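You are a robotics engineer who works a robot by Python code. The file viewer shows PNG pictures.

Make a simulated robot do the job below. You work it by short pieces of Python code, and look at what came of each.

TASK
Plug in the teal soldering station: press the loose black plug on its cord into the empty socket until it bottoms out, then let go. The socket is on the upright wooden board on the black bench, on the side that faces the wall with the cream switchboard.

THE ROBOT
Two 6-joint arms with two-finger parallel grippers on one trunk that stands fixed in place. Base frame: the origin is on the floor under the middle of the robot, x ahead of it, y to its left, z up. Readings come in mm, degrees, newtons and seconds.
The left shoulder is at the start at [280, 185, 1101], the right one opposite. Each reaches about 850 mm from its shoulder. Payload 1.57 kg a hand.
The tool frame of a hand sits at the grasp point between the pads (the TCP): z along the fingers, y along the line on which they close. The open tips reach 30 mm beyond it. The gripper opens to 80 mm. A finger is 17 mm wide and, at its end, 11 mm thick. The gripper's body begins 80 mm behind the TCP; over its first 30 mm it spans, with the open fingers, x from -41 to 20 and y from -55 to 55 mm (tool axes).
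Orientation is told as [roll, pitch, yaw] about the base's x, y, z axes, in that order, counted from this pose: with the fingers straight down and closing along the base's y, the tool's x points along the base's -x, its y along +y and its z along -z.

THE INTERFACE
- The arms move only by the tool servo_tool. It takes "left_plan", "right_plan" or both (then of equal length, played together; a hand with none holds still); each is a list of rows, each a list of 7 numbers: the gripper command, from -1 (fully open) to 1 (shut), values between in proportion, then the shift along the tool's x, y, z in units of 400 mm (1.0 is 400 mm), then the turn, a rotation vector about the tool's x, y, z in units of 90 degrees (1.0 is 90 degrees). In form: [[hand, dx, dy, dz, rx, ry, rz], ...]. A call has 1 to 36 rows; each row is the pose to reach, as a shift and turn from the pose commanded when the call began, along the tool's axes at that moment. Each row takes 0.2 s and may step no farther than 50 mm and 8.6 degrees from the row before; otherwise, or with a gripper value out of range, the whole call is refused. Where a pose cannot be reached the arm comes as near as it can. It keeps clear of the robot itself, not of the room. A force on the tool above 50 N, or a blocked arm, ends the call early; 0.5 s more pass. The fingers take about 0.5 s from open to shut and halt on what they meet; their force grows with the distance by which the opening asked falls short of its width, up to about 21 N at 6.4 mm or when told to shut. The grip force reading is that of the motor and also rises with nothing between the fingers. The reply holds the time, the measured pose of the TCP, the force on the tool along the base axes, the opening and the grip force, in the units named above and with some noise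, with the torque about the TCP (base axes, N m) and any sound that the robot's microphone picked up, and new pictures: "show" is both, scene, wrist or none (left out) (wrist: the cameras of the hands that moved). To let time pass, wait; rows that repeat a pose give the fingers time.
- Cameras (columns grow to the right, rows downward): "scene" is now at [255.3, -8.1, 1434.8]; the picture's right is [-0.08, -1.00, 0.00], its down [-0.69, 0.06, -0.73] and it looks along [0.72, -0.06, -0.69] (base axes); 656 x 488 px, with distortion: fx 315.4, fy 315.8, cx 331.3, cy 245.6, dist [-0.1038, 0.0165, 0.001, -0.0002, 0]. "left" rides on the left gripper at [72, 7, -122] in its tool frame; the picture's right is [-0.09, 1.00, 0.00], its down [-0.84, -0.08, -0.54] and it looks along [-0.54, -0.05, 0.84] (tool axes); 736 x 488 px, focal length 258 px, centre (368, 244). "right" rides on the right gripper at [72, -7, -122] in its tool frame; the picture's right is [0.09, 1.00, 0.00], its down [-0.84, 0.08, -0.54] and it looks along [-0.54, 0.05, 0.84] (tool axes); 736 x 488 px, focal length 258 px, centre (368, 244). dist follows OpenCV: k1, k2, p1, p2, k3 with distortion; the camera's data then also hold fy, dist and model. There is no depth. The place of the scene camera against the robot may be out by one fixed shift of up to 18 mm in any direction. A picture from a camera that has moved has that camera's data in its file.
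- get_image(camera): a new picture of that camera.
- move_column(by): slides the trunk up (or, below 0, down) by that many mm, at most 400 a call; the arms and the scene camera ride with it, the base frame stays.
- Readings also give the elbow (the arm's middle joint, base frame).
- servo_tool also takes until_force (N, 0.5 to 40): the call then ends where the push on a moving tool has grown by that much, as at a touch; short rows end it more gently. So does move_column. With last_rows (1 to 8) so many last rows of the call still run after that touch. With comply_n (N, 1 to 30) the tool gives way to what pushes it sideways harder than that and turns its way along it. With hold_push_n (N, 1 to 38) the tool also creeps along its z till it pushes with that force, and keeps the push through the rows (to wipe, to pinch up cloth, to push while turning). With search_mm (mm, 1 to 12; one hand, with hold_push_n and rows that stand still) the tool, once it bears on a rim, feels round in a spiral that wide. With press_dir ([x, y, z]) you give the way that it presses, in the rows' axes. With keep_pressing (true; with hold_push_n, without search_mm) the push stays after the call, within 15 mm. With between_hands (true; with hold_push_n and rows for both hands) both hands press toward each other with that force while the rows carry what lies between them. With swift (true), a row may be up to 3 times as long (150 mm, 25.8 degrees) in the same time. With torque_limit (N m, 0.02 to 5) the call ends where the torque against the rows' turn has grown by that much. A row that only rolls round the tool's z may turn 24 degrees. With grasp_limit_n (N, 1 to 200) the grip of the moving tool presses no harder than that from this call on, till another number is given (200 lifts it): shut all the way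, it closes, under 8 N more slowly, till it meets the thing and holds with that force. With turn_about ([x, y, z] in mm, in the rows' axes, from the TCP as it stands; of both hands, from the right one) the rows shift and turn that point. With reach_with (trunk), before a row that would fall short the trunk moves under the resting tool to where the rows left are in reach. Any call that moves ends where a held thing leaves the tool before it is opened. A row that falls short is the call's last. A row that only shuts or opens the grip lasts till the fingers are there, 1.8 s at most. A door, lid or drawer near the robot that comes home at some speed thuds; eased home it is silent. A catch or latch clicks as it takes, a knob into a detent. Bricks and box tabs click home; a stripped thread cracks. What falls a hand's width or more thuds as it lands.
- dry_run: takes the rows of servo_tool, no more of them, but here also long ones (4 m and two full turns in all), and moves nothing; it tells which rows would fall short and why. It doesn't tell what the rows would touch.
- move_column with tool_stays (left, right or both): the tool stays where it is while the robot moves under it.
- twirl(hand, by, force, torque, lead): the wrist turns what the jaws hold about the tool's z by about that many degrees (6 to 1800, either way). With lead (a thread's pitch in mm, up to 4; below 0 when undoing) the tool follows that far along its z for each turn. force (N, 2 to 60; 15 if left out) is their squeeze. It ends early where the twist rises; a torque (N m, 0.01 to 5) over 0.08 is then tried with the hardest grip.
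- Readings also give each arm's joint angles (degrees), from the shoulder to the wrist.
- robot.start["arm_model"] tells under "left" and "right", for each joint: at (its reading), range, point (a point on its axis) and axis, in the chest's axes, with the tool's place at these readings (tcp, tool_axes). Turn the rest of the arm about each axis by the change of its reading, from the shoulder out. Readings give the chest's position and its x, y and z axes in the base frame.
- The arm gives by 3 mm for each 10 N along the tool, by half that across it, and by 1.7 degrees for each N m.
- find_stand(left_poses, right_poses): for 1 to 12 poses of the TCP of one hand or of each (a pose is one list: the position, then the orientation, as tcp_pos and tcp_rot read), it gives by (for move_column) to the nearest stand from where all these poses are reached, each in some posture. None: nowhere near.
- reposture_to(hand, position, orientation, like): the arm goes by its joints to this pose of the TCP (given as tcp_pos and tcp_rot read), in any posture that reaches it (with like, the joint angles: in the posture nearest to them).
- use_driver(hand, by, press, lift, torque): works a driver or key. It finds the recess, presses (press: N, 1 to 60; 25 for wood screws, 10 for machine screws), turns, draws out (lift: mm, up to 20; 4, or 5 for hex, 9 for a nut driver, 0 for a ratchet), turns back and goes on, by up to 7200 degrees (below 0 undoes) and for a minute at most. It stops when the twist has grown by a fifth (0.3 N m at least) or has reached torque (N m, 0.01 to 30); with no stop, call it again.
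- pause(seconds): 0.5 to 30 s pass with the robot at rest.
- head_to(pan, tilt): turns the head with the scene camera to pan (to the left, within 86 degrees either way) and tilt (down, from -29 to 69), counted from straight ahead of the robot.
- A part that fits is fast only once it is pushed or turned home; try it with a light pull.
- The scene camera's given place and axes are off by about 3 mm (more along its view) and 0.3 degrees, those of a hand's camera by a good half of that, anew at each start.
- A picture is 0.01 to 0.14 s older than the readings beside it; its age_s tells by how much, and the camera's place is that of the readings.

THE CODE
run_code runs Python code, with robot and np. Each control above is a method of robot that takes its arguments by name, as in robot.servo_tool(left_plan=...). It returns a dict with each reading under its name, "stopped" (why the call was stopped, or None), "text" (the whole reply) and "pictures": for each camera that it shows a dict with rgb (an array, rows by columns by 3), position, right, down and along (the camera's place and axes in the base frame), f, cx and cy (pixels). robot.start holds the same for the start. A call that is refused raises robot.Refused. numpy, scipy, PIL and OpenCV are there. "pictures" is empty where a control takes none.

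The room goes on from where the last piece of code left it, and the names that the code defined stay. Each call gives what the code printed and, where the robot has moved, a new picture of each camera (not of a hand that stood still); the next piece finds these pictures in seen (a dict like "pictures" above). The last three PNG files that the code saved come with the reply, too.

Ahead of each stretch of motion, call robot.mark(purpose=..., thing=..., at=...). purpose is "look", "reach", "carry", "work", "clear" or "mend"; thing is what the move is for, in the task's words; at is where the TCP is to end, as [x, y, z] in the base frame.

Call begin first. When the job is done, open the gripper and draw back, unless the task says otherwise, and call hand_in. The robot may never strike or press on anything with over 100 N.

Request:
begin()

```text
The code runs in /workdir/runs/start0.
time_s: 0.0
left_tcp_pos: [626.5, 31.7, 1106.4]
left_tcp_rot: [0.0, -0.1, 0.0]
left_contact_force: [0.3, 0.0, 0.3]
left_wrist_torque: [0.0, 0.0, 0.01]
left_width: 79.8
left_grasp_force: 0.0
left_joint angles: [-23.8, 11.0, 0.0, 102.8, 0.0, 66.2, 23.8]
left_elbow: [368.0, 144.4, 1418.4]
right_tcp_pos: [467.8, -360.9, 1053.8]
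right_tcp_rot: [0.0, 0.0, 0.0]
right_contact_force: [0.1, -0.6, 0.1]
right_wrist_torque: [-0.02, 0.04, 0.0]
right_width: 80.3
right_grasp_force: 0.2
right_joint angles: [43.0, -4.8, 0.0, 133.2, 0.0, 51.6, -43.0]
right_elbow: [286.2, -190.2, 1432.6]
trunk travel left (down, up): [-696.0, 294.0]
chest position: [280.5, -0.2, 1101.0]
chest axes: [[1.0, 0.0, -0.0001], [0.0, 1.0, 0.0], [0.0001, 0.0, 1.0]]
head pan, tilt: [-4.8, 43.5]
at 0 s; pictures: scene, right, left
```

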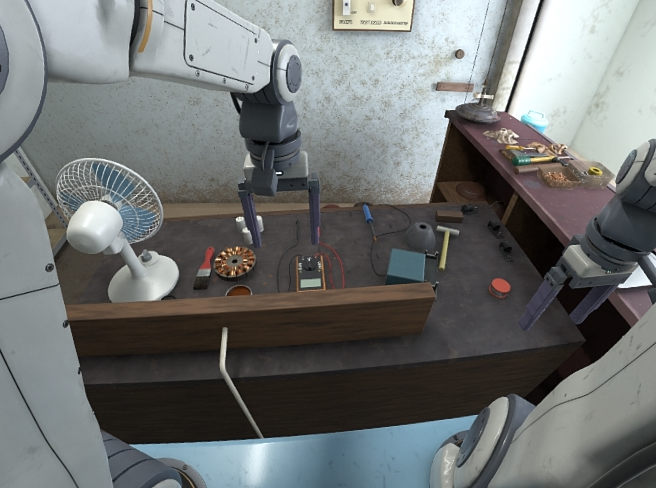

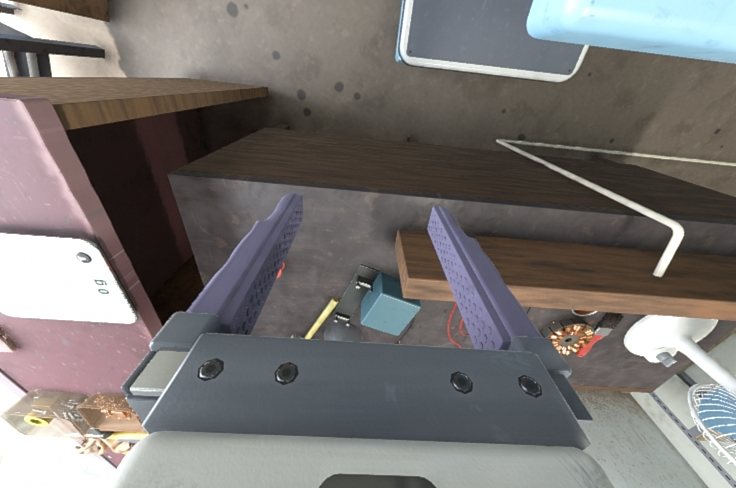

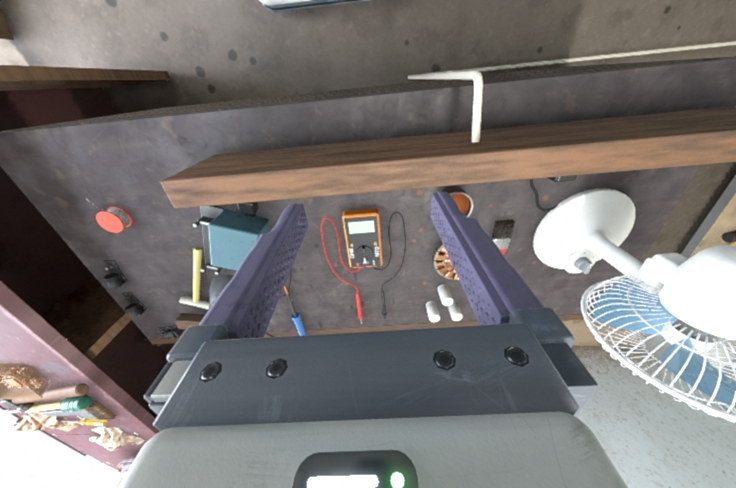

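```python
from PIL import Image
import json
S=robot.start
print(S.keys())
for k,p in S['pictures'].items():
    print(k,{a:(b if a!='rgb' else b.shape) for a,b in p.items()})
print(json.dumps(S['arm_model'],default=str))
def crop(p,box,name,sc=3):
    im=Image.fromarray(np.asarray(p['rgb']).astype(np.uint8)).crop(box)
    im=im.resize((int(im.width*sc),int(im.height*sc)),Image.BICUBIC); im.save(name)
crop(S['pictures']['scene'],(270,170,590,380),'a.png',4)
crop(S['pictures']['left'],(80,140,380,360),'b.png',4)
crop(S['pictures']['right'],(250,200,500,370),'c.png',5)
```

```text
dict_keys(['stopped', 'text', 'time_s', 'left_tcp_pos', 'left_tcp_rot', 'left_contact_force', 'left_wrist_torque', 'left_width', 'left_grasp_force', 'left_joint angles', 'left_elbow', 'right_tcp_pos', 'right_tcp_rot', 'right_contact_force', 'right_wrist_torque', 'right_width', 'right_grasp_force', 'right_joint angles', 'right_elbow', 'trunk travel left (down, up)', 'chest position', 'chest axes', 'head pan, tilt', 'pictures', 'arm_model'])
scene {'position': array([ 255.3,   -8.1, 1434.8]), 'right': array([-0.0842, -0.9964,  0.    ]), 'down': array([-0.6856,  0.0579, -0.7256]), 'along': array([ 0.7231, -0.0611, -0.6881]), 'f': 315.4, 'cx': 331.3, 'cy': 245.6, 'fy': 315.8, 'dist': array([-0.1038,  0.0165,  0.001 , -0.0002,  0.    ]), 'model': 'radial', 'age_s': 0.046, 'rgb': (488, 656, 3)}
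right {'position': array([ 396.5, -368.3, 1176.1]), 'right': array([-9.210e-02,  9.958e-01, -4.000e-04]), 'down': array([0.836 , 0.0775, 0.5432]), 'along': array([ 0.5409,  0.0496, -0.8396]), 'f': 257.8, 'cx': 368.0, 'cy': 244.0, 'age_s': 0.029, 'rgb': (488, 736, 3)}
left {'position': array([ 555.1,   40.1, 1227.5]), 'right': array([0.0924, 0.9958, 0.0015]), 'down': array([ 0.8365, -0.0784,  0.5422]), 'along': array([ 0.5401, -0.0488, -0.8402]), 'f': 257.8, 'cx': 368.0, 'cy': 244.0, 'age_s': 0.036, 'rgb': (488, 736, 3)}
{"left": {"at": [-23.79, 11.02, 0.0, 102.8, 0.0, 66.17, 23.79], "range": [[-112.0, 112.0], [-18.0, 155.0], [0.0, 0.0], [2.0, 147.0], [-164.0, 164.0], [-115.0, 115.0], [-172.0, 172.0]], "point": [[-0.1, 185.0, -99.9], [-0.1, 185.0, 0.1], [17.2, 177.4, 96.9], [89.3, 145.7, 315.9], [180.4, 105.5, 310.7], [346.3, 32.4, 230.6], [346.3, 32.4, 160.6]], "axis": [[-0.0001, 0.0, 1.0], [0.4033, 0.9151, 0.0], [0.0, 0.0, 0.0], [0.4033, 0.9151, 0.0], [-0.8371, 0.369, 0.4039], [0.4033, 0.915, 0.0], [-0.0001, 0.0, 1.0]], "slides": [false, false, false, false, false, false, false], "tcp": [346.3, 32.4, 5.6], "tool_axes": [[-1.0, 0.0, -0.0001], [0.0, 1.0, 0.0], [0.0001, 0.0, -1.0]]}, "right": {"at": [43.02, -4.83, 0.0, 133.17, -0.01, 51.65, -42.99], "range": [[-112.0, 112.0], [-18.0, 155.0], [0.0, 0.0], [2.0, 147.0], [-164.0, 164.0], [-115.0, 115.0], [-172.0, 172.0]], "point": [[-0.1, -185.0, -99.9], [-0.1, -185.0, 0.1], [-6.1, -179.3, 98.4], [5.5, -190.2, 330.5], [75.1, -255.1, 300.5], [188.7, -361.2, 177.6], [188.7, -361.2, 107.6]], "axis": [[0.0001, 0.0, -1.0], [0.6823, 0.7311, 0.0], [0.0, 0.0, 0.0], [0.6823, 0.7311, 0.0], [0.5734, -0.5351, -0.6204], [0.6822, 0.7312, -0.0002], [0.0, -0.0003, -1.0]], "slides": [false, false, false, false, false, false, false], "tcp": [188.7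, -361.2, -47.4], "tool_axes": [[-1.0, 0.0004, 0.0], [0.0004, 1.0, -0.0003], [0.0, -0.0003, -1.0]]}}
at 0 s; pictures: a.png, b.png, c.png
```

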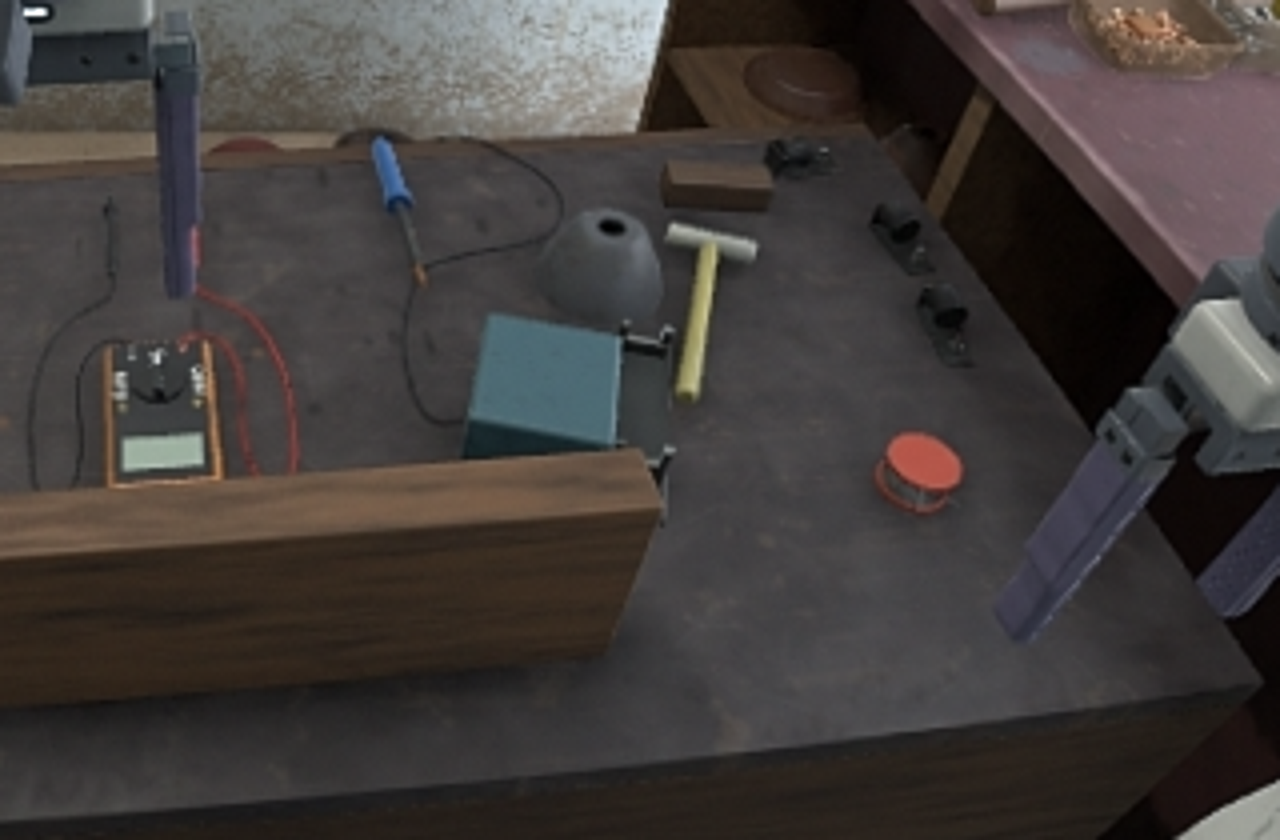

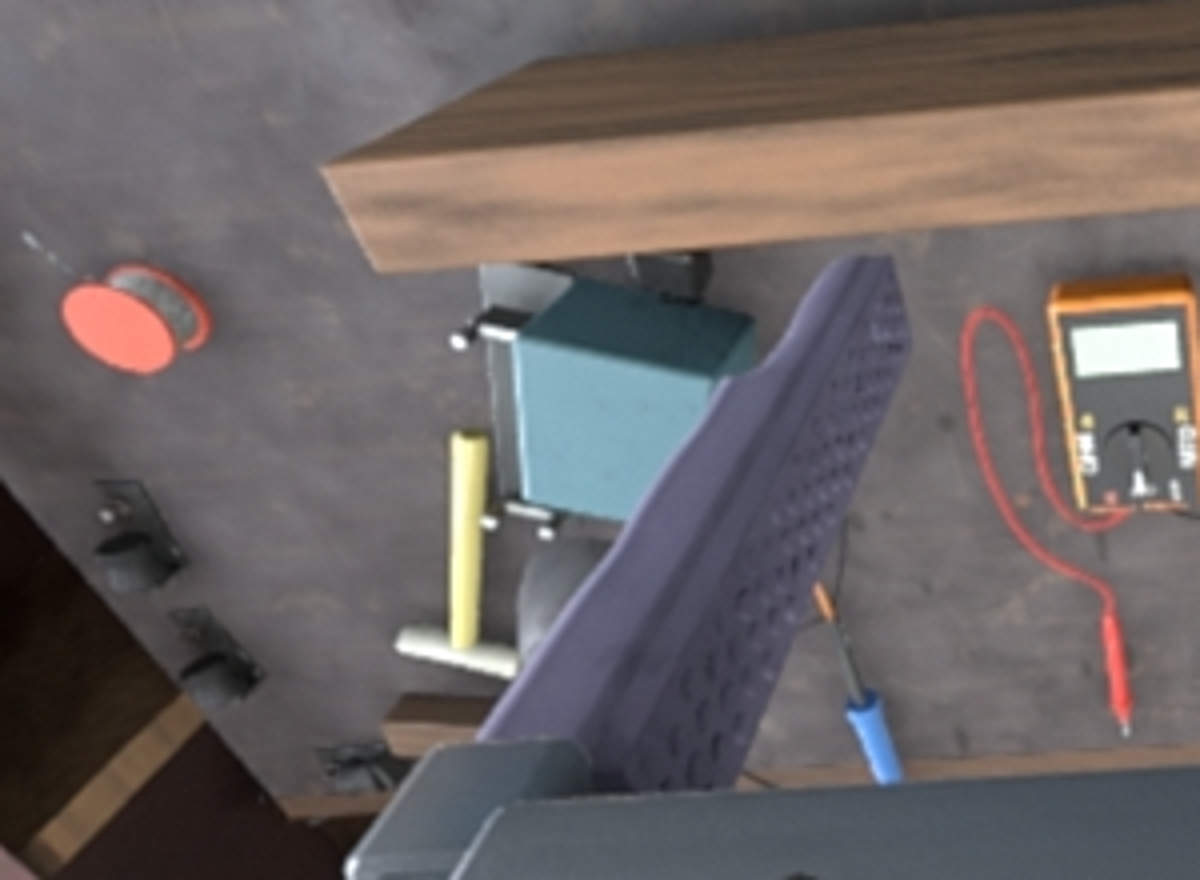

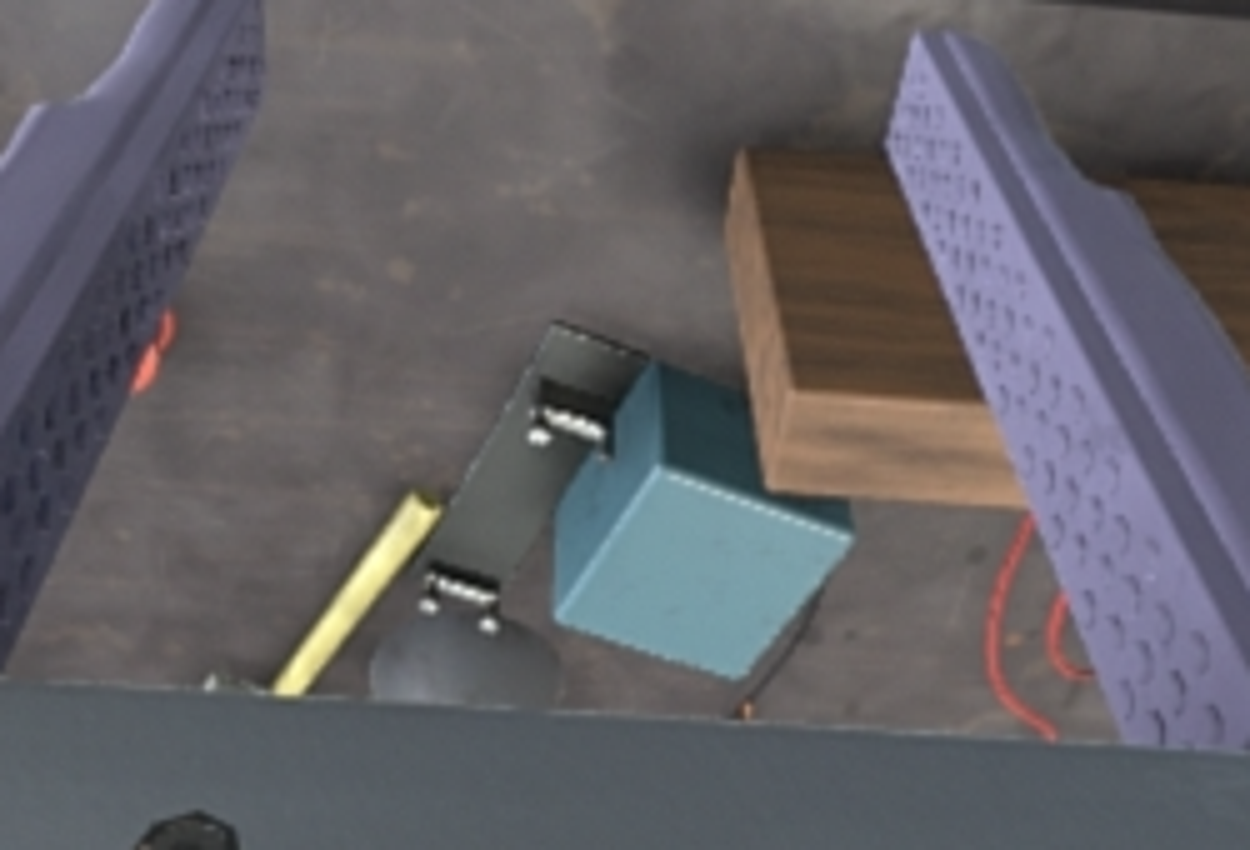

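```python
import cv2
from scipy.spatial.transform import Rotation as Rot, Slerp
np.set_printoptions(precision=1,suppress=True)
def ray(p,uv):
    K=np.array([[p['f'],0,p['cx']],[0,p.get('fy',p['f']),p['cy']],[0,0,1.]])
    d=np.array(p.get('dist',np.zeros(5)),float)
    n=cv2.undistortPointsIter(np.array([[uv]],float),K,d,None,None,(3,100,1e-9))[0,0]
    v=p['right']*n[0]+p['down']*n[1]+p['along']
    return np.array(p['position'],float),v/np.linalg.norm(v)
def proj(p,X):
    K=np.array([[p['f'],0,p['cx']],[0,p.get('fy',p['f']),p['cy']],[0,0,1.]])
    d=np.array(p.get('dist',np.zeros(5)),float)
    X=np.atleast_2d(np.array(X,float))-p['position']
    c=np.stack([X@p['right'],X@p['down'],X@p['along']],1)
    return cv2.projectPoints(c,np.zeros(3),np.zeros(3),K,d)[0][:,0]
def tri(*obs):
    A=np.zeros((3,3));b=np.zeros(3)
    for p,uv in obs:
        o,v=ray(p,uv);M=np.eye(3)-np.outer(v,v);A+=M;b+=M@o
    X=np.linalg.solve(A,b)
    return X,[round(float(np.linalg.norm(proj(p,X)[0]-uv)),1) for p,uv in obs]
def onplane(p,uv,P0,n=(0,0,1)):
    o,v=ray(p,uv);n=np.array(n,float)
    if np.isscalar(P0):P0=np.array([0,0,P0])
    return o+v*((P0-o)@n)/(v@n)
sc,L,Rr=[S['pictures'][k] for k in('scene','left','right')]
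a=lambda x,y:(270+x/4-.5,170+y/4-.5)
b=lambda x,y:(80+x/4-.5,140+y/4-.5)
c=lambda x,y:(250+x/5-.5,200+y/5-.5)
print('board top near',tri((sc,a(664,508)),(L,b(323,168)),(Rr,c(792,391))))
print('board top far',tri((sc,a(640,450)),(L,b(378,272)),(Rr,c(768,488))))
print('board bot near',tri((sc,a(610,655)),(L,b(540,60)),(Rr,c(742,148))))
print('station near right top',tri((sc,a(615,445)),(L,b(518,338)),(Rr,c(660,467))))
print('station far right top',tri((sc,a(622,338)),(L,b(527,505)),(Rr,c(556,620))))
print('station far left top',tri((sc,a(490,315)),(Rr,c(740,680))))
print('station near left top',tri((sc,a(468,422)),(L,b(716,379)),(Rr,c(853,537))))
print('bench corner',tri((sc,a(1258,684)),(Rr,(168,174))))
print('spool',tri((sc,a(923,461)),(L,b(118,327))))
print('cable',tri((sc,(225,329)),(L,(476,141)),(Rr,(658,274))))
```

```text
board top near (array([ 659.9, -278.8,  861.2]), [3.6, 4.4, 1.7])
board top far (array([ 702.5, -279. ,  861.1]), [3.6, 4.4, 1.6])
board bot near (array([ 660. , -279.2,  703.5]), [3.2, 3.8, 1.2])
station near right top (array([ 777.4, -303.1,  774.3]), [3.2, 3.9, 1.0])
station far right top (array([ 878. , -340. ,  774.9]), [2.7, 2.8, 1.0])
station far left top (array([ 921.5, -248.5,  770.1]), [1.2, 1.6])
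station near left top (array([ 811.8, -211.2,  771.3]), [2.5, 3.5, 1.2])
bench corner (array([ 580.4, -711.1,  720. ]), [2.4, 3.6])
spool (array([ 762.4, -529.8,  750.5]), [3.0, 4.5])
cable (array([656. , 201.7, 803. ]), [2.1, 1.7, 1.6])
at 0 s; pictures: none, as the robot has not moved
```

```python
from scipy.optimize import least_squares
pts={'btn':(a(664,508),b(323,168),c(792,391)),'btf':(a(640,450),b(378,272),c(768,488)),'bbn':(a(610,655),b(540,60),c(742,148)),
'snr':(a(615,445),b(518,338),c(660,467)),'sfr':(a(622,338),b(527,505),c(556,620)),'snl':(a(468,422),b(716,379),c(853,537)),'cable':((225,329),(476,141),(658,274))}
def shifted(p,s):
    q=dict(p);q['position']=np.array(p['position'])+s;return q
def res(s):
    q=shifted(sc,s);r=[]
    for k,(u,v,w) in pts.items():
        X,_=tri((q,u),(L,v),(Rr,w))
        for p,uv in((q,u),(L,v),(Rr,w)): r+=list(proj(p,X)[0]-uv)
    return np.array(r)
o=least_squares(res,np.zeros(3));SH=o.x;print(SH,np.abs(o.fun).max())
sc2=shifted(sc,SH)
for k,(u,v,w) in pts.items(): print(k,tri((sc2,u),(L,v),(Rr,w)),tri((L,v),(Rr,w)))
print('board top left',onplane(sc2,(68,322),862),onplane(sc2,(66,306),862))
print('L',onplane(L,(735,134),862),onplane(L,(735,161),862))
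print('plug?',onplane(L,b(670,275),725))
print('meter',tri((sc2,a(162,452)),(L,b(1126,346))))
print('fan',tri((sc2,(147,256)),(L,(584,266))))
crop(L,(420,130,720,300),'b.png',4)
crop(sc,(40,140,340,380),'a.png',4)
```

```text
[ -6.3  -0.5 -11.2] 2.0149611099890876
btn (array([ 657.6, -279. ,  857.3]), [0.2, 1.9, 1.4]) (array([ 657.5, -278.9,  857. ]), [1.7, 1.6])
btf (array([ 700.2, -279.1,  857.4]), [0.4, 1.9, 1.6]) (array([ 699.7, -279.6,  857.4]), [1.8, 1.7])
bbn (array([ 658.3, -279.6,  698.2]), [0.8, 2.1, 1.1]) (array([ 658.4, -278.9,  696.6]), [1.6, 1.5])
snr (array([ 775.3, -303.3,  770.4]), [0.3, 2.0, 1.4]) (array([ 775.3, -303.1,  769.8]), [1.7, 1.6])
sfr (array([ 875.4, -340. ,  771.6]), [0.3, 0.9, 1.1]) (array([ 875.1, -340.4,  772. ]), [1.0, 1.0])
snl (array([ 809.6, -211.3,  767.6]), [0.9, 1.7, 2.3]) (array([ 809.2, -212.4,  768.9]), [2.0, 1.9])
cable (array([653.7, 202. , 798.9]), [1.2, 0.4, 1.1]) (array([654.4, 201.5, 800.7]), [0.4, 0.3])
board top left [645.7 539.2 862. ] [690.4 567.2 862. ]
L [662.7 519.4 862. ] [700.3 543.3 862. ]
plug? [ 763.9 -237.1  725. ]
meter (array([817. ,   2.2, 747. ]), [0.2, 0.3])
fan (array([981.7, 522.9, 732.3]), [1.0, 1.5])
at 0 s; pictures: b.png, a.png
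```

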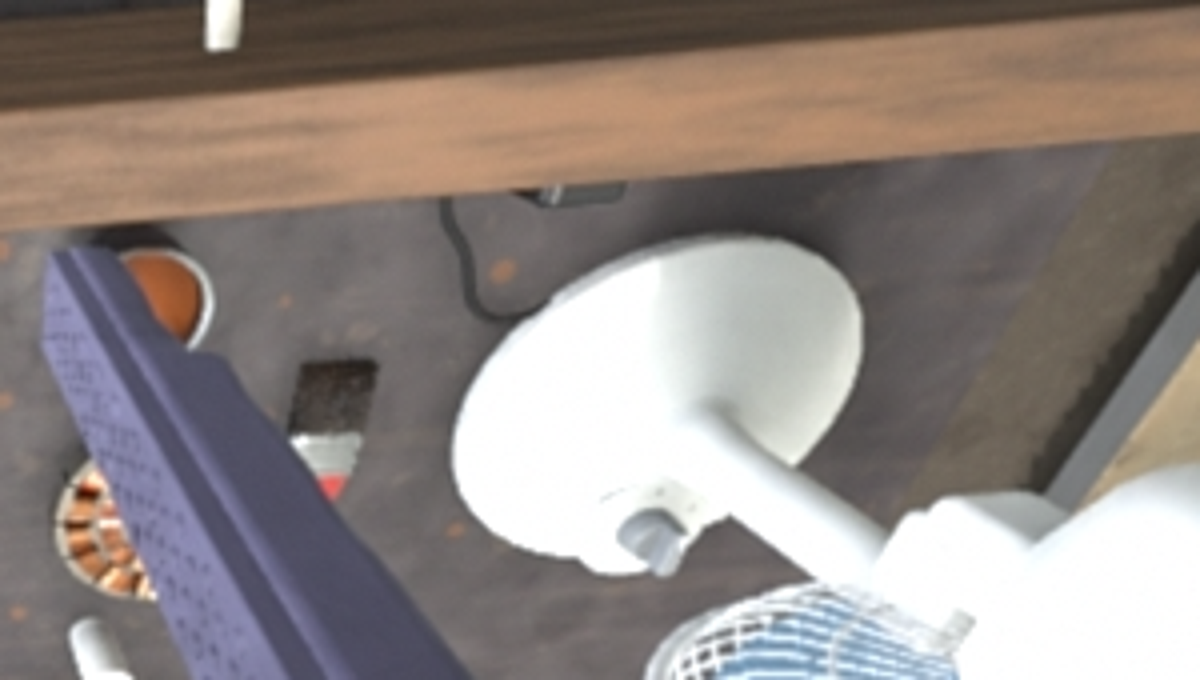

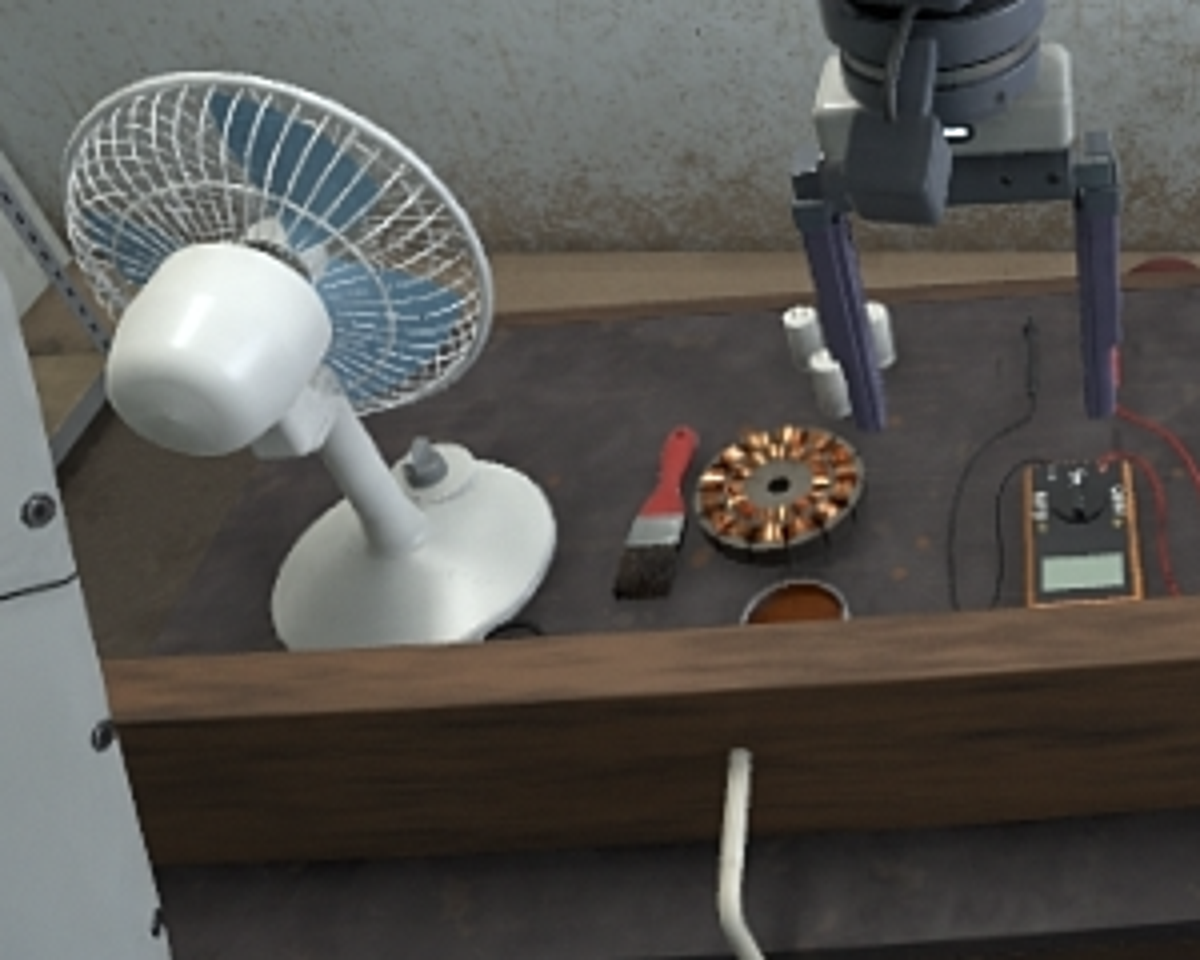

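```python
R0=np.diag([-1.,1,-1])
def rpy2R(r): return Rot.from_euler('xyz',r,degrees=True).as_matrix()@R0
def R2rpy(R): return Rot.from_matrix(R@R0).as_euler('xyz',degrees=True)
def rot(ax,deg): 
    ax=np.array(ax,float);return Rot.from_rotvec(ax/np.linalg.norm(ax)*np.radians(deg)).as_matrix()
CMD={h:(np.array(S[h+'_tcp_pos'],float),rpy2R(S[h+'_tcp_rot'])) for h in('left','right')}
def mkrows(h,poses,g):
    p0,Ra=CMD[h];rows=[]
    gs=g if np.ndim(g) else [g]*len(poses)
    for (p,R),gg in zip(poses,gs):
        rows.append([float(gg)]+list(map(float,Ra.T@(p-p0)/400))+list(map(float,Rot.from_matrix(Ra.T@R).as_rotvec()/(np.pi/2))))
    return rows
from scipy.interpolate import PchipInterpolator
def path(h,way,step=35,ang=7,ease=True,start=None):
    W=[start or CMD[h]]+[(np.array(p,float),R) for p,R in way]
    t=[0]
    for (p,Ra),(q,Rb) in zip(W,W[1:]):
        t.append(t[-1]+max(np.linalg.norm(q-p)/step,np.degrees(Rot.from_matrix(Ra.T@Rb).magnitude())/ang,1e-3))
    P=PchipInterpolator(t,np.array([w[0] for w in W]));Sl=Slerp(t,Rot.from_matrix([w[1] for w in W]))
    n=int(np.ceil(t[-1]))+(2 if ease else 0)
    w=np.ones(n)
    if ease and n>=4: w[0]=w[-1]=1/3;w[1]=w[-2]=2/3
    s=np.clip(np.cumsum(w)/w.sum()*t[-1],0,t[-1])
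    return [(P(x),Sl(x).as_matrix()) for x in s]
def show(r,h):
    print('stopped',r['stopped'],'t',r['time_s'])
    for k in('tcp_pos','tcp_rot','contact_force','wrist_torque','width','grasp_force','joint angles'): print(' ',k,r[h+'_'+k])
    print('  chest',r['chest position'])
def go(h,way,g,step=35,ang=7,ease=True,**kw):
    ps=path(h,way,step,ang,ease)
    r=robot.servo_tool(**{h+'_plan':mkrows(h,ps,g)},**kw)
    CMD[h]=ps[-1] if not r['stopped'] else (np.array(r[h+'_tcp_pos'],float),rpy2R(r[h+'_tcp_rot']))
    show(r,h);return r
CAMT={}
for h in('left','right'):
    p=S['pictures'][h];P0,Ra=CMD[h]
    CAMT[h]=dict(position=Ra.T@(p['position']-P0),**{k:Ra.T@p[k] for k in('right','down','along')})
def vcam(h,p,R):
    t=CAMT[h];return dict(position=np.array(p)+R@t['position'],f=257.8,cx=368.,cy=244.,**{k:R@t[k] for k in('right','down','along')})
Rl=rot((0,1,0),15)@rpy2R([0,0,140]);Pl=np.array([830,-170,1020.])
v=vcam('right',Pl,Rl);im=np.array(Rr['rgb']).astype(np.uint8).copy()
for x,z,col in((700,857,(255,0,0)),(700,780,(0,255,0)),(700,700,(255,0,0)),(780,700,(255,255,0))):
    for y in range(-280,560,40):
        u=proj(v,[x,y,z])[0];cv2.circle(im,(int(u[0]),int(u[1])),4 if y==0 else 2,col,-1)
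Image.fromarray(im).save('a.png')
ps=path('right',[(Pl,Rl)]);print(len(ps))
print(robot.dry_run(right_plan=mkrows('right',ps,-1))['text'])
```

```text
23
every row is in reach
at 0 s; pictures: scene, a.png
```

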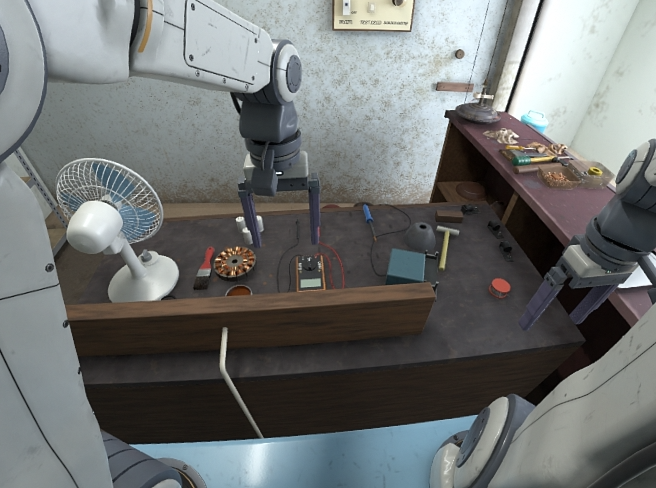

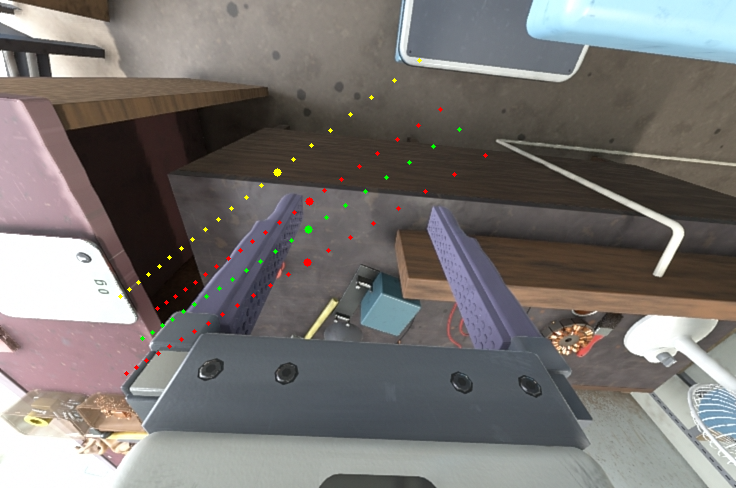

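```python
Rl=rot((0,1,0),22)@rpy2R([0,0,155]);Pl=np.array([800,-130,990.])
v=vcam('right',Pl,Rl);im=np.array(Rr['rgb']).astype(np.uint8).copy();print(v['position'])
for x,z,col in((700,857,(255,0,0)),(700,780,(0,255,0)),(700,700,(255,0,0)),(780,700,(255,255,0))):
    for y in range(-280,560,40):
        u=proj(v,[x,y,z])[0];cv2.circle(im,(int(u[0]),int(u[1])),4 if y==0 else 2,col,-1)
Image.fromarray(im).save('a.png')
ps=path('right',[(Pl,Rl)]);print(len(ps))
print(robot.dry_run(right_plan=mkrows('right',ps,-1))['text'])
def fk(h,q,chest=np.array([280.5,-0.2,1101.])):
    m=S['arm_model'][h];Rm=np.eye(3);t=np.zeros(3);J=[]
    for i in range(7):
        ax=np.array(m['axis'][i]);p=np.array(m['point'][i]);J.append(Rm@p+t+chest)
        if np.linalg.norm(ax)<.5: continue
        Ri=rot(ax,q[i]-m['at'][i]);t=t+Rm@(p-Ri@p);Rm=Rm@Ri
    return Rm@np.array(m['tcp'])+t+chest,Rm@np.array(m['tool_axes']).T,np.array(J)
def ik(h,p,R,q0,chest=np.array([280.5,-0.2,1101.])):
    def f(x):
        q=np.insert(x,2,0);P,Rm,_=fk(h,q,chest)
        return np.r_[P-p,300*Rot.from_matrix(R.T@Rm).as_rotvec()]
    o=least_squares(f,np.delete(np.array(q0,float),2));return np.insert(o.x,2,0),np.abs(o.fun).max()
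q=S['right_joint angles']
for p,R in ps[::2]+ps[-1:]:
    q,e=ik('right',p,R,q);print(p,q,round(e,1),fk('right',q)[2][[3,5]].ravel())
```

```text
[ 908.6 -153.4 1078. ]
25
every row is in reach
[ 472.6 -357.6 1052.9] [ 42.1  -4.5   0.  133.    0.3  51.9 -44.5] 0.0 [ 287.4 -191.5 1431.5  473.  -359.3 1277.9]
[ 496.7 -340.8 1048.3] [ 37.   -1.4   0.  130.8   1.8  52.8 -51.4] 0.0 [ 302.2 -201.6 1430.5  500.1 -350.7 1273. ]
[ 525.6 -320.7 1042.7] [ 31.2   2.8   0.  127.3   3.5  54.3 -59.9] 0.0 [ 324.5 -211.9 1427.5  534.5 -339.3 1266.8]
[ 554.5 -300.7 1037.2] [ 25.9   7.5   0.  123.    4.9  56.2 -68.7] 0.0 [ 350.7 -219.3 1422.2  570.8 -326.4 1260.1]
[ 583.3 -280.6 1031.6] [ 21.1  12.6   0.  117.6   5.9  58.8 -77.7] 0.0 [ 379.4 -223.3 1414.1  608.5 -311.5 1253.1]
[ 612.2 -260.5 1026.1] [ 16.6  17.9   0.  111.4   6.5  61.9 -86.8] 0.0 [ 409.5 -223.6 1402.9  647.1 -294.4 1245.7]
[ 641.1 -240.4 1020.5] [ 12.5  23.5   0.  104.3   6.7  65.7 -96. ] 0.0 [ 439.9 -220.4 1388.4  686.1 -274.9 1238.2]
[ 670.  -220.4 1015. ] [   8.7   29.3    0.    96.1    6.5   70.1 -105.3] 0.0 [ 469.8 -214.1 1370.4  725.  -253.  1230.7]
[ 698.9 -200.3 1009.4] [   5.2   35.4    0.    86.8    6.    75.2 -114.7] 0.0 [ 498.7 -204.9 1348.4  763.2 -228.8 1223.1]
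[ 727.8 -180.2 1003.9] [   1.9   42.     0.    76.1    5.1   80.9 -124.3] 0.0 [ 526.4 -193.3 1321.6  800.1 -202.5 1215.8]
[ 756.7 -160.1  998.3] [  -1.1   49.4    0.    63.3    4.    87.8 -134.2] 0.0 [ 552.8 -179.9 1288.2  835.3 -174.4 1208.6]
[ 785.6 -140.   992.8] [  -3.9   58.5    0.    46.3    2.7   96.6 -144.4] 0.0 [ 578.5 -164.8 1242.4  868.5 -145.  1201.8]
[ 800. -130.  990.] [  -5.2   65.1    0.    33.5    2.   103.3 -149.7] 0.0 [ 592.1 -156.7 1207.2  884.3 -130.  1198.6]
[ 800. -130.  990.] [  -5.2   65.1    0.    33.5    2.   103.3 -149.7] 0.0 [ 592.1 -156.7 1207.2  884.3 -130.  1198.6]
at 0 s; pictures: scene, a.png
```

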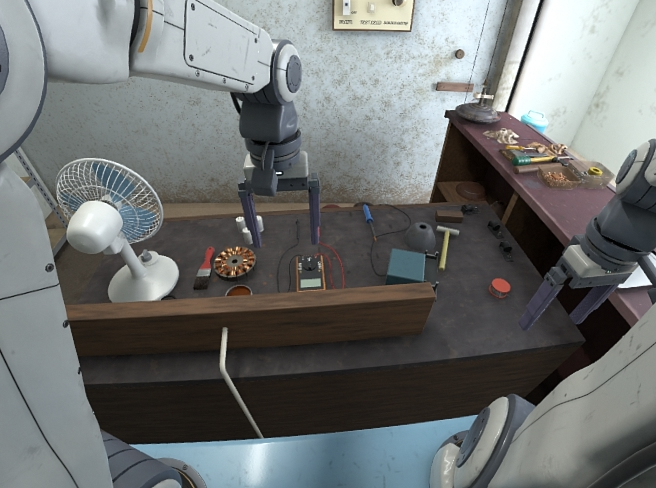

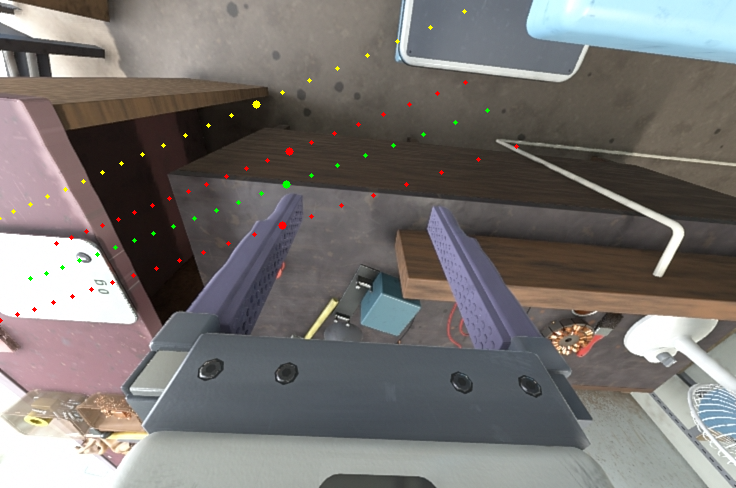

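```python
robot.mark(purpose='reach',thing='loose black plug',at=[800,-130,990])
r=go('right',[(Pl,Rl)],-1)
```

```text
stopped None t 5.6
  tcp_pos [800.5, -131.0, 988.6]
  tcp_rot [9.6, -19.8, 153.2]
  contact_force [-0.1, -0.6, -0.4]
  wrist_torque [-0.03, -0.02, -0.02]
  width 80.3
  grasp_force 0.1
  joint angles [-5.1, 65.4, 0.0, 33.0, 2.0, 103.4, -149.8]
  chest [280.5, -0.2, 1101.0]
at 6 s; pictures: scene, right
```

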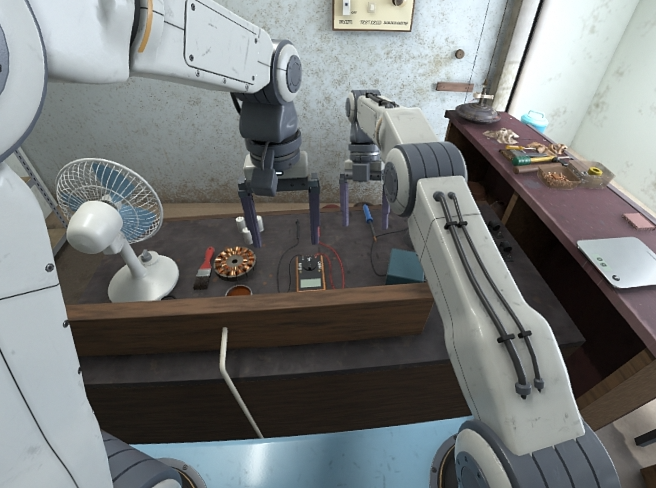

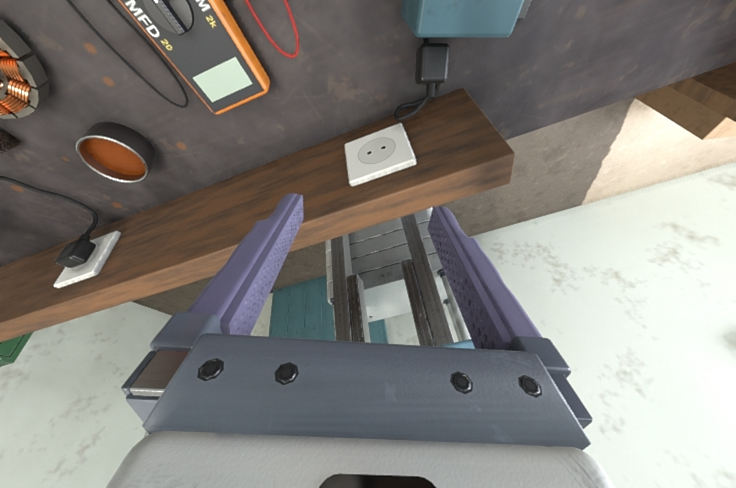

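```python
def snap(cam,n=6):
    ps=[robot.get_image(camera=cam)['pictures'][cam] for i in range(n)]
    p=dict(ps[-1]);p['rgb']=np.mean([np.asarray(q['rgb'],float) for q in ps],0)
    for k in('position','right','down','along'):p[k]=np.mean([q[k] for q in ps],0)
    return p
def zoom(p,box,name,sc=8,gam=1.0,marks=None):
    x0,y0,x1,y1=box
    im=np.asarray(p['rgb'],float)[y0:y1,x0:x1]/255
    im=cv2.resize(im,None,fx=sc,fy=sc,interpolation=cv2.INTER_CUBIC)
    im=(np.clip(im,0,1)**gam*255).astype(np.uint8).copy()
    if marks is not None:
        for m in marks:
            m=(np.atleast_2d(m)-[x0,y0]+.5)*sc
            if len(m)==1: cv2.circle(im,tuple(map(int,m[0])),3,(255,0,0),-1)
            else: cv2.polylines(im,[m.astype(np.int32)],False,(255,0,0),1)
    Image.fromarray(im).save(name)
    return lambda x,y:(x0+x/sc-.5,y0+y/sc-.5)
V1=snap('right')
za=zoom(V1,(380,10,480,130),'a.png',9,.6)
zb=zoom(V1,(330,80,530,200),'b.png',7)
zc=zoom(V1,(30,200,150,300),'c.png',9,.7)
```

```text
at 6 s; pictures: a.png, b.png, c.png
```

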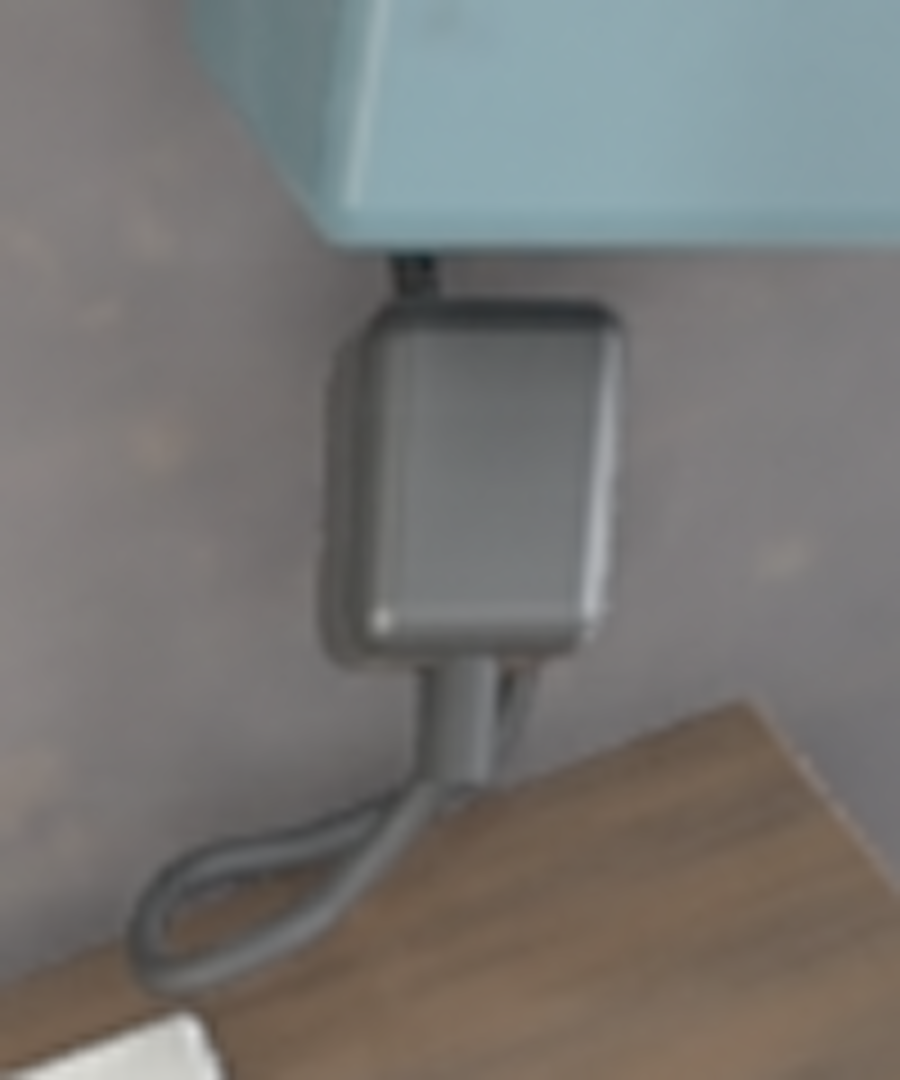

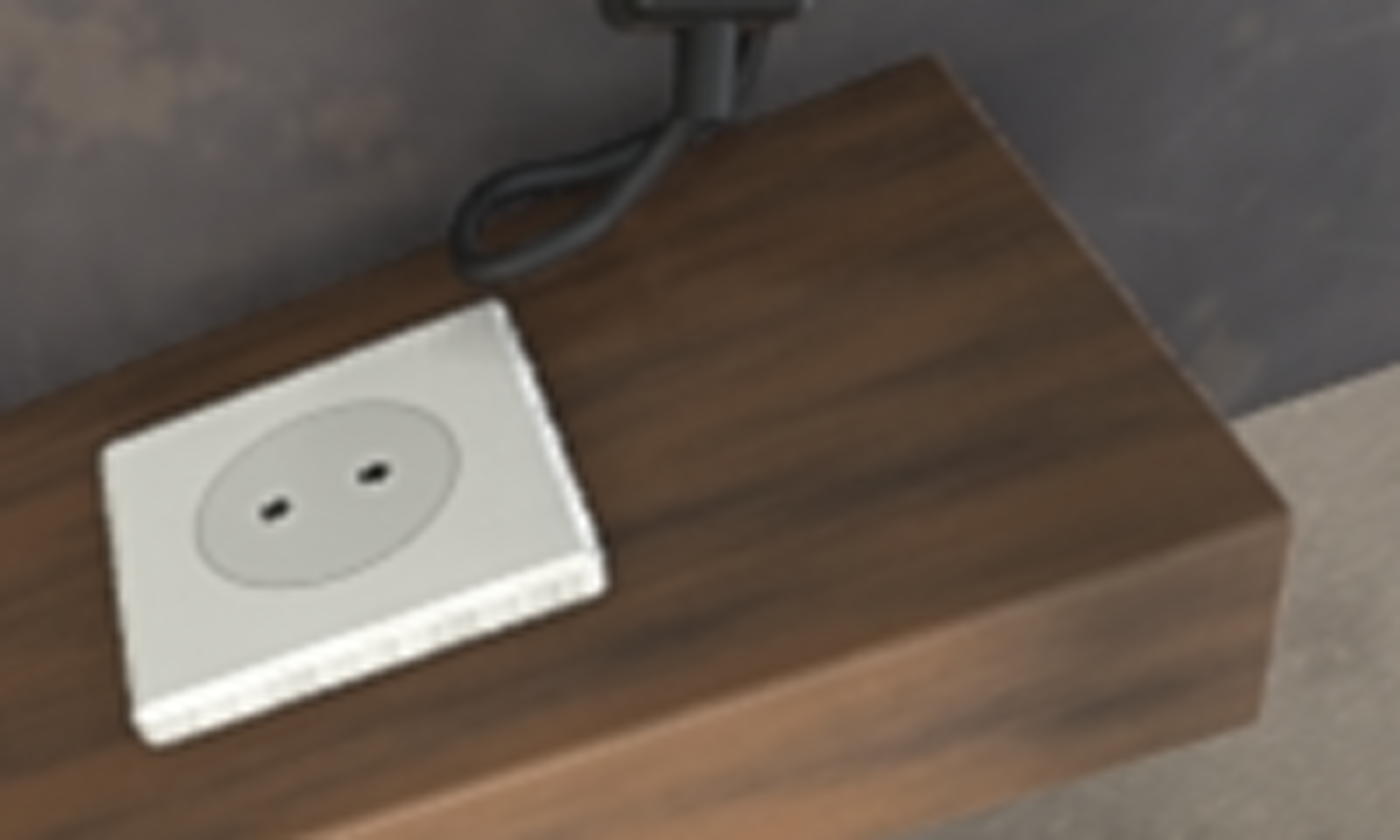

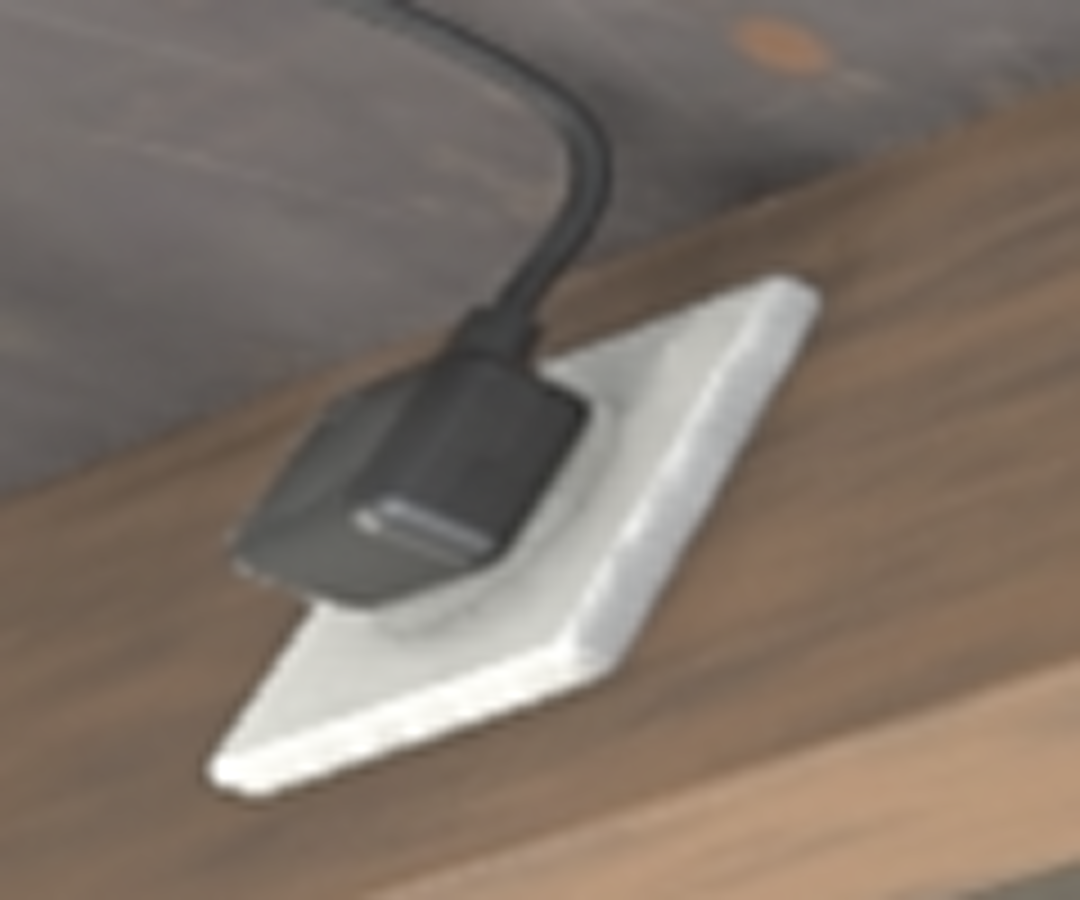

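```python
L1=snap('left',8)
zl=zoom(L1,(215,190,285,235),'a.png',16,.5)
print('btf',tri((V1,zb(1288,512)),(L,b(378,272)),(Rr,c(768,488)),(sc2,a(640,450))))
print('btn',tri((V1,zb(1259,719)),(L,b(323,168)),(Rr,c(792,391)),(sc2,a(664,508))))
print('bbf',onplane(V1,zb(932,54),np.array([700,0,0]),(1,0,0)))
for u in((274,510),(373,472),(102,447),(497,298),(595,548),(135,712)): print('sock',onplane(V1,zb(*u),np.array([710,0,0]),(1,0,0)))
for z in(700,715,730,745):
  print(z,[onplane(V1,za(*u),z) for u in((375,315),(625,315),(600,640),(372,640),(455,780),(415,275))])
zoom(V1,(405,25,465,105),'b.png',14,.45)
```

```text
btf (array([ 699. , -278. ,  858.6]), [2.4, 1.6, 2.2, 0.4])
btn (array([ 656.4, -277.9,  858.9]), [1.7, 1.7, 2.0, 0.3])
bbf [ 700.  -274.9  704. ]
sock [ 710.  -127.   786.4]
sock [ 710.  -146.3  785.9]
sock [710.  -95.7 746.5]
sock [ 710.  -177.7  747. ]
sock [ 710.  -178.1  827.1]
sock [710.  -95.8 827.8]
700 [array([ 769.1, -226.9,  700. ]), array([ 756.7, -260.5,  700. ]), array([ 715.4, -254. ,  700. ]), array([ 728.4, -220.3,  700. ]), array([ 703. , -229.9,  700. ]), array([ 771.7, -232.9,  700. ])]
715 [array([ 774.7, -224. ,  715. ]), array([ 762.8, -256.3,  715. ]), array([ 723.1, -250. ,  715. ]), array([ 735.6, -217.6,  715. ]), array([ 711.2, -226.9,  715. ]), array([ 777.2, -229.7,  715. ])]
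730 [array([ 780.3, -221.1,  730. ]), array([ 768.8, -252. ,  730. ]), array([ 730.8, -246. ,  730. ]), array([ 742.8, -214.9,  730. ]), array([ 719.4, -223.8,  730. ]), array([ 782.6, -226.6,  730. ])]
745 [array([ 785.8, -218.2,  745. ]), array([ 774.9, -247.7,  745. ]), array([ 738.5, -242. ,  745. ]), array([ 750. , -212.3,  745. ]), array([ 727.6, -220.8,  745. ]), array([ 788.1, -223.4,  745. ])]
at 6 s; pictures: a.png, b.png
```

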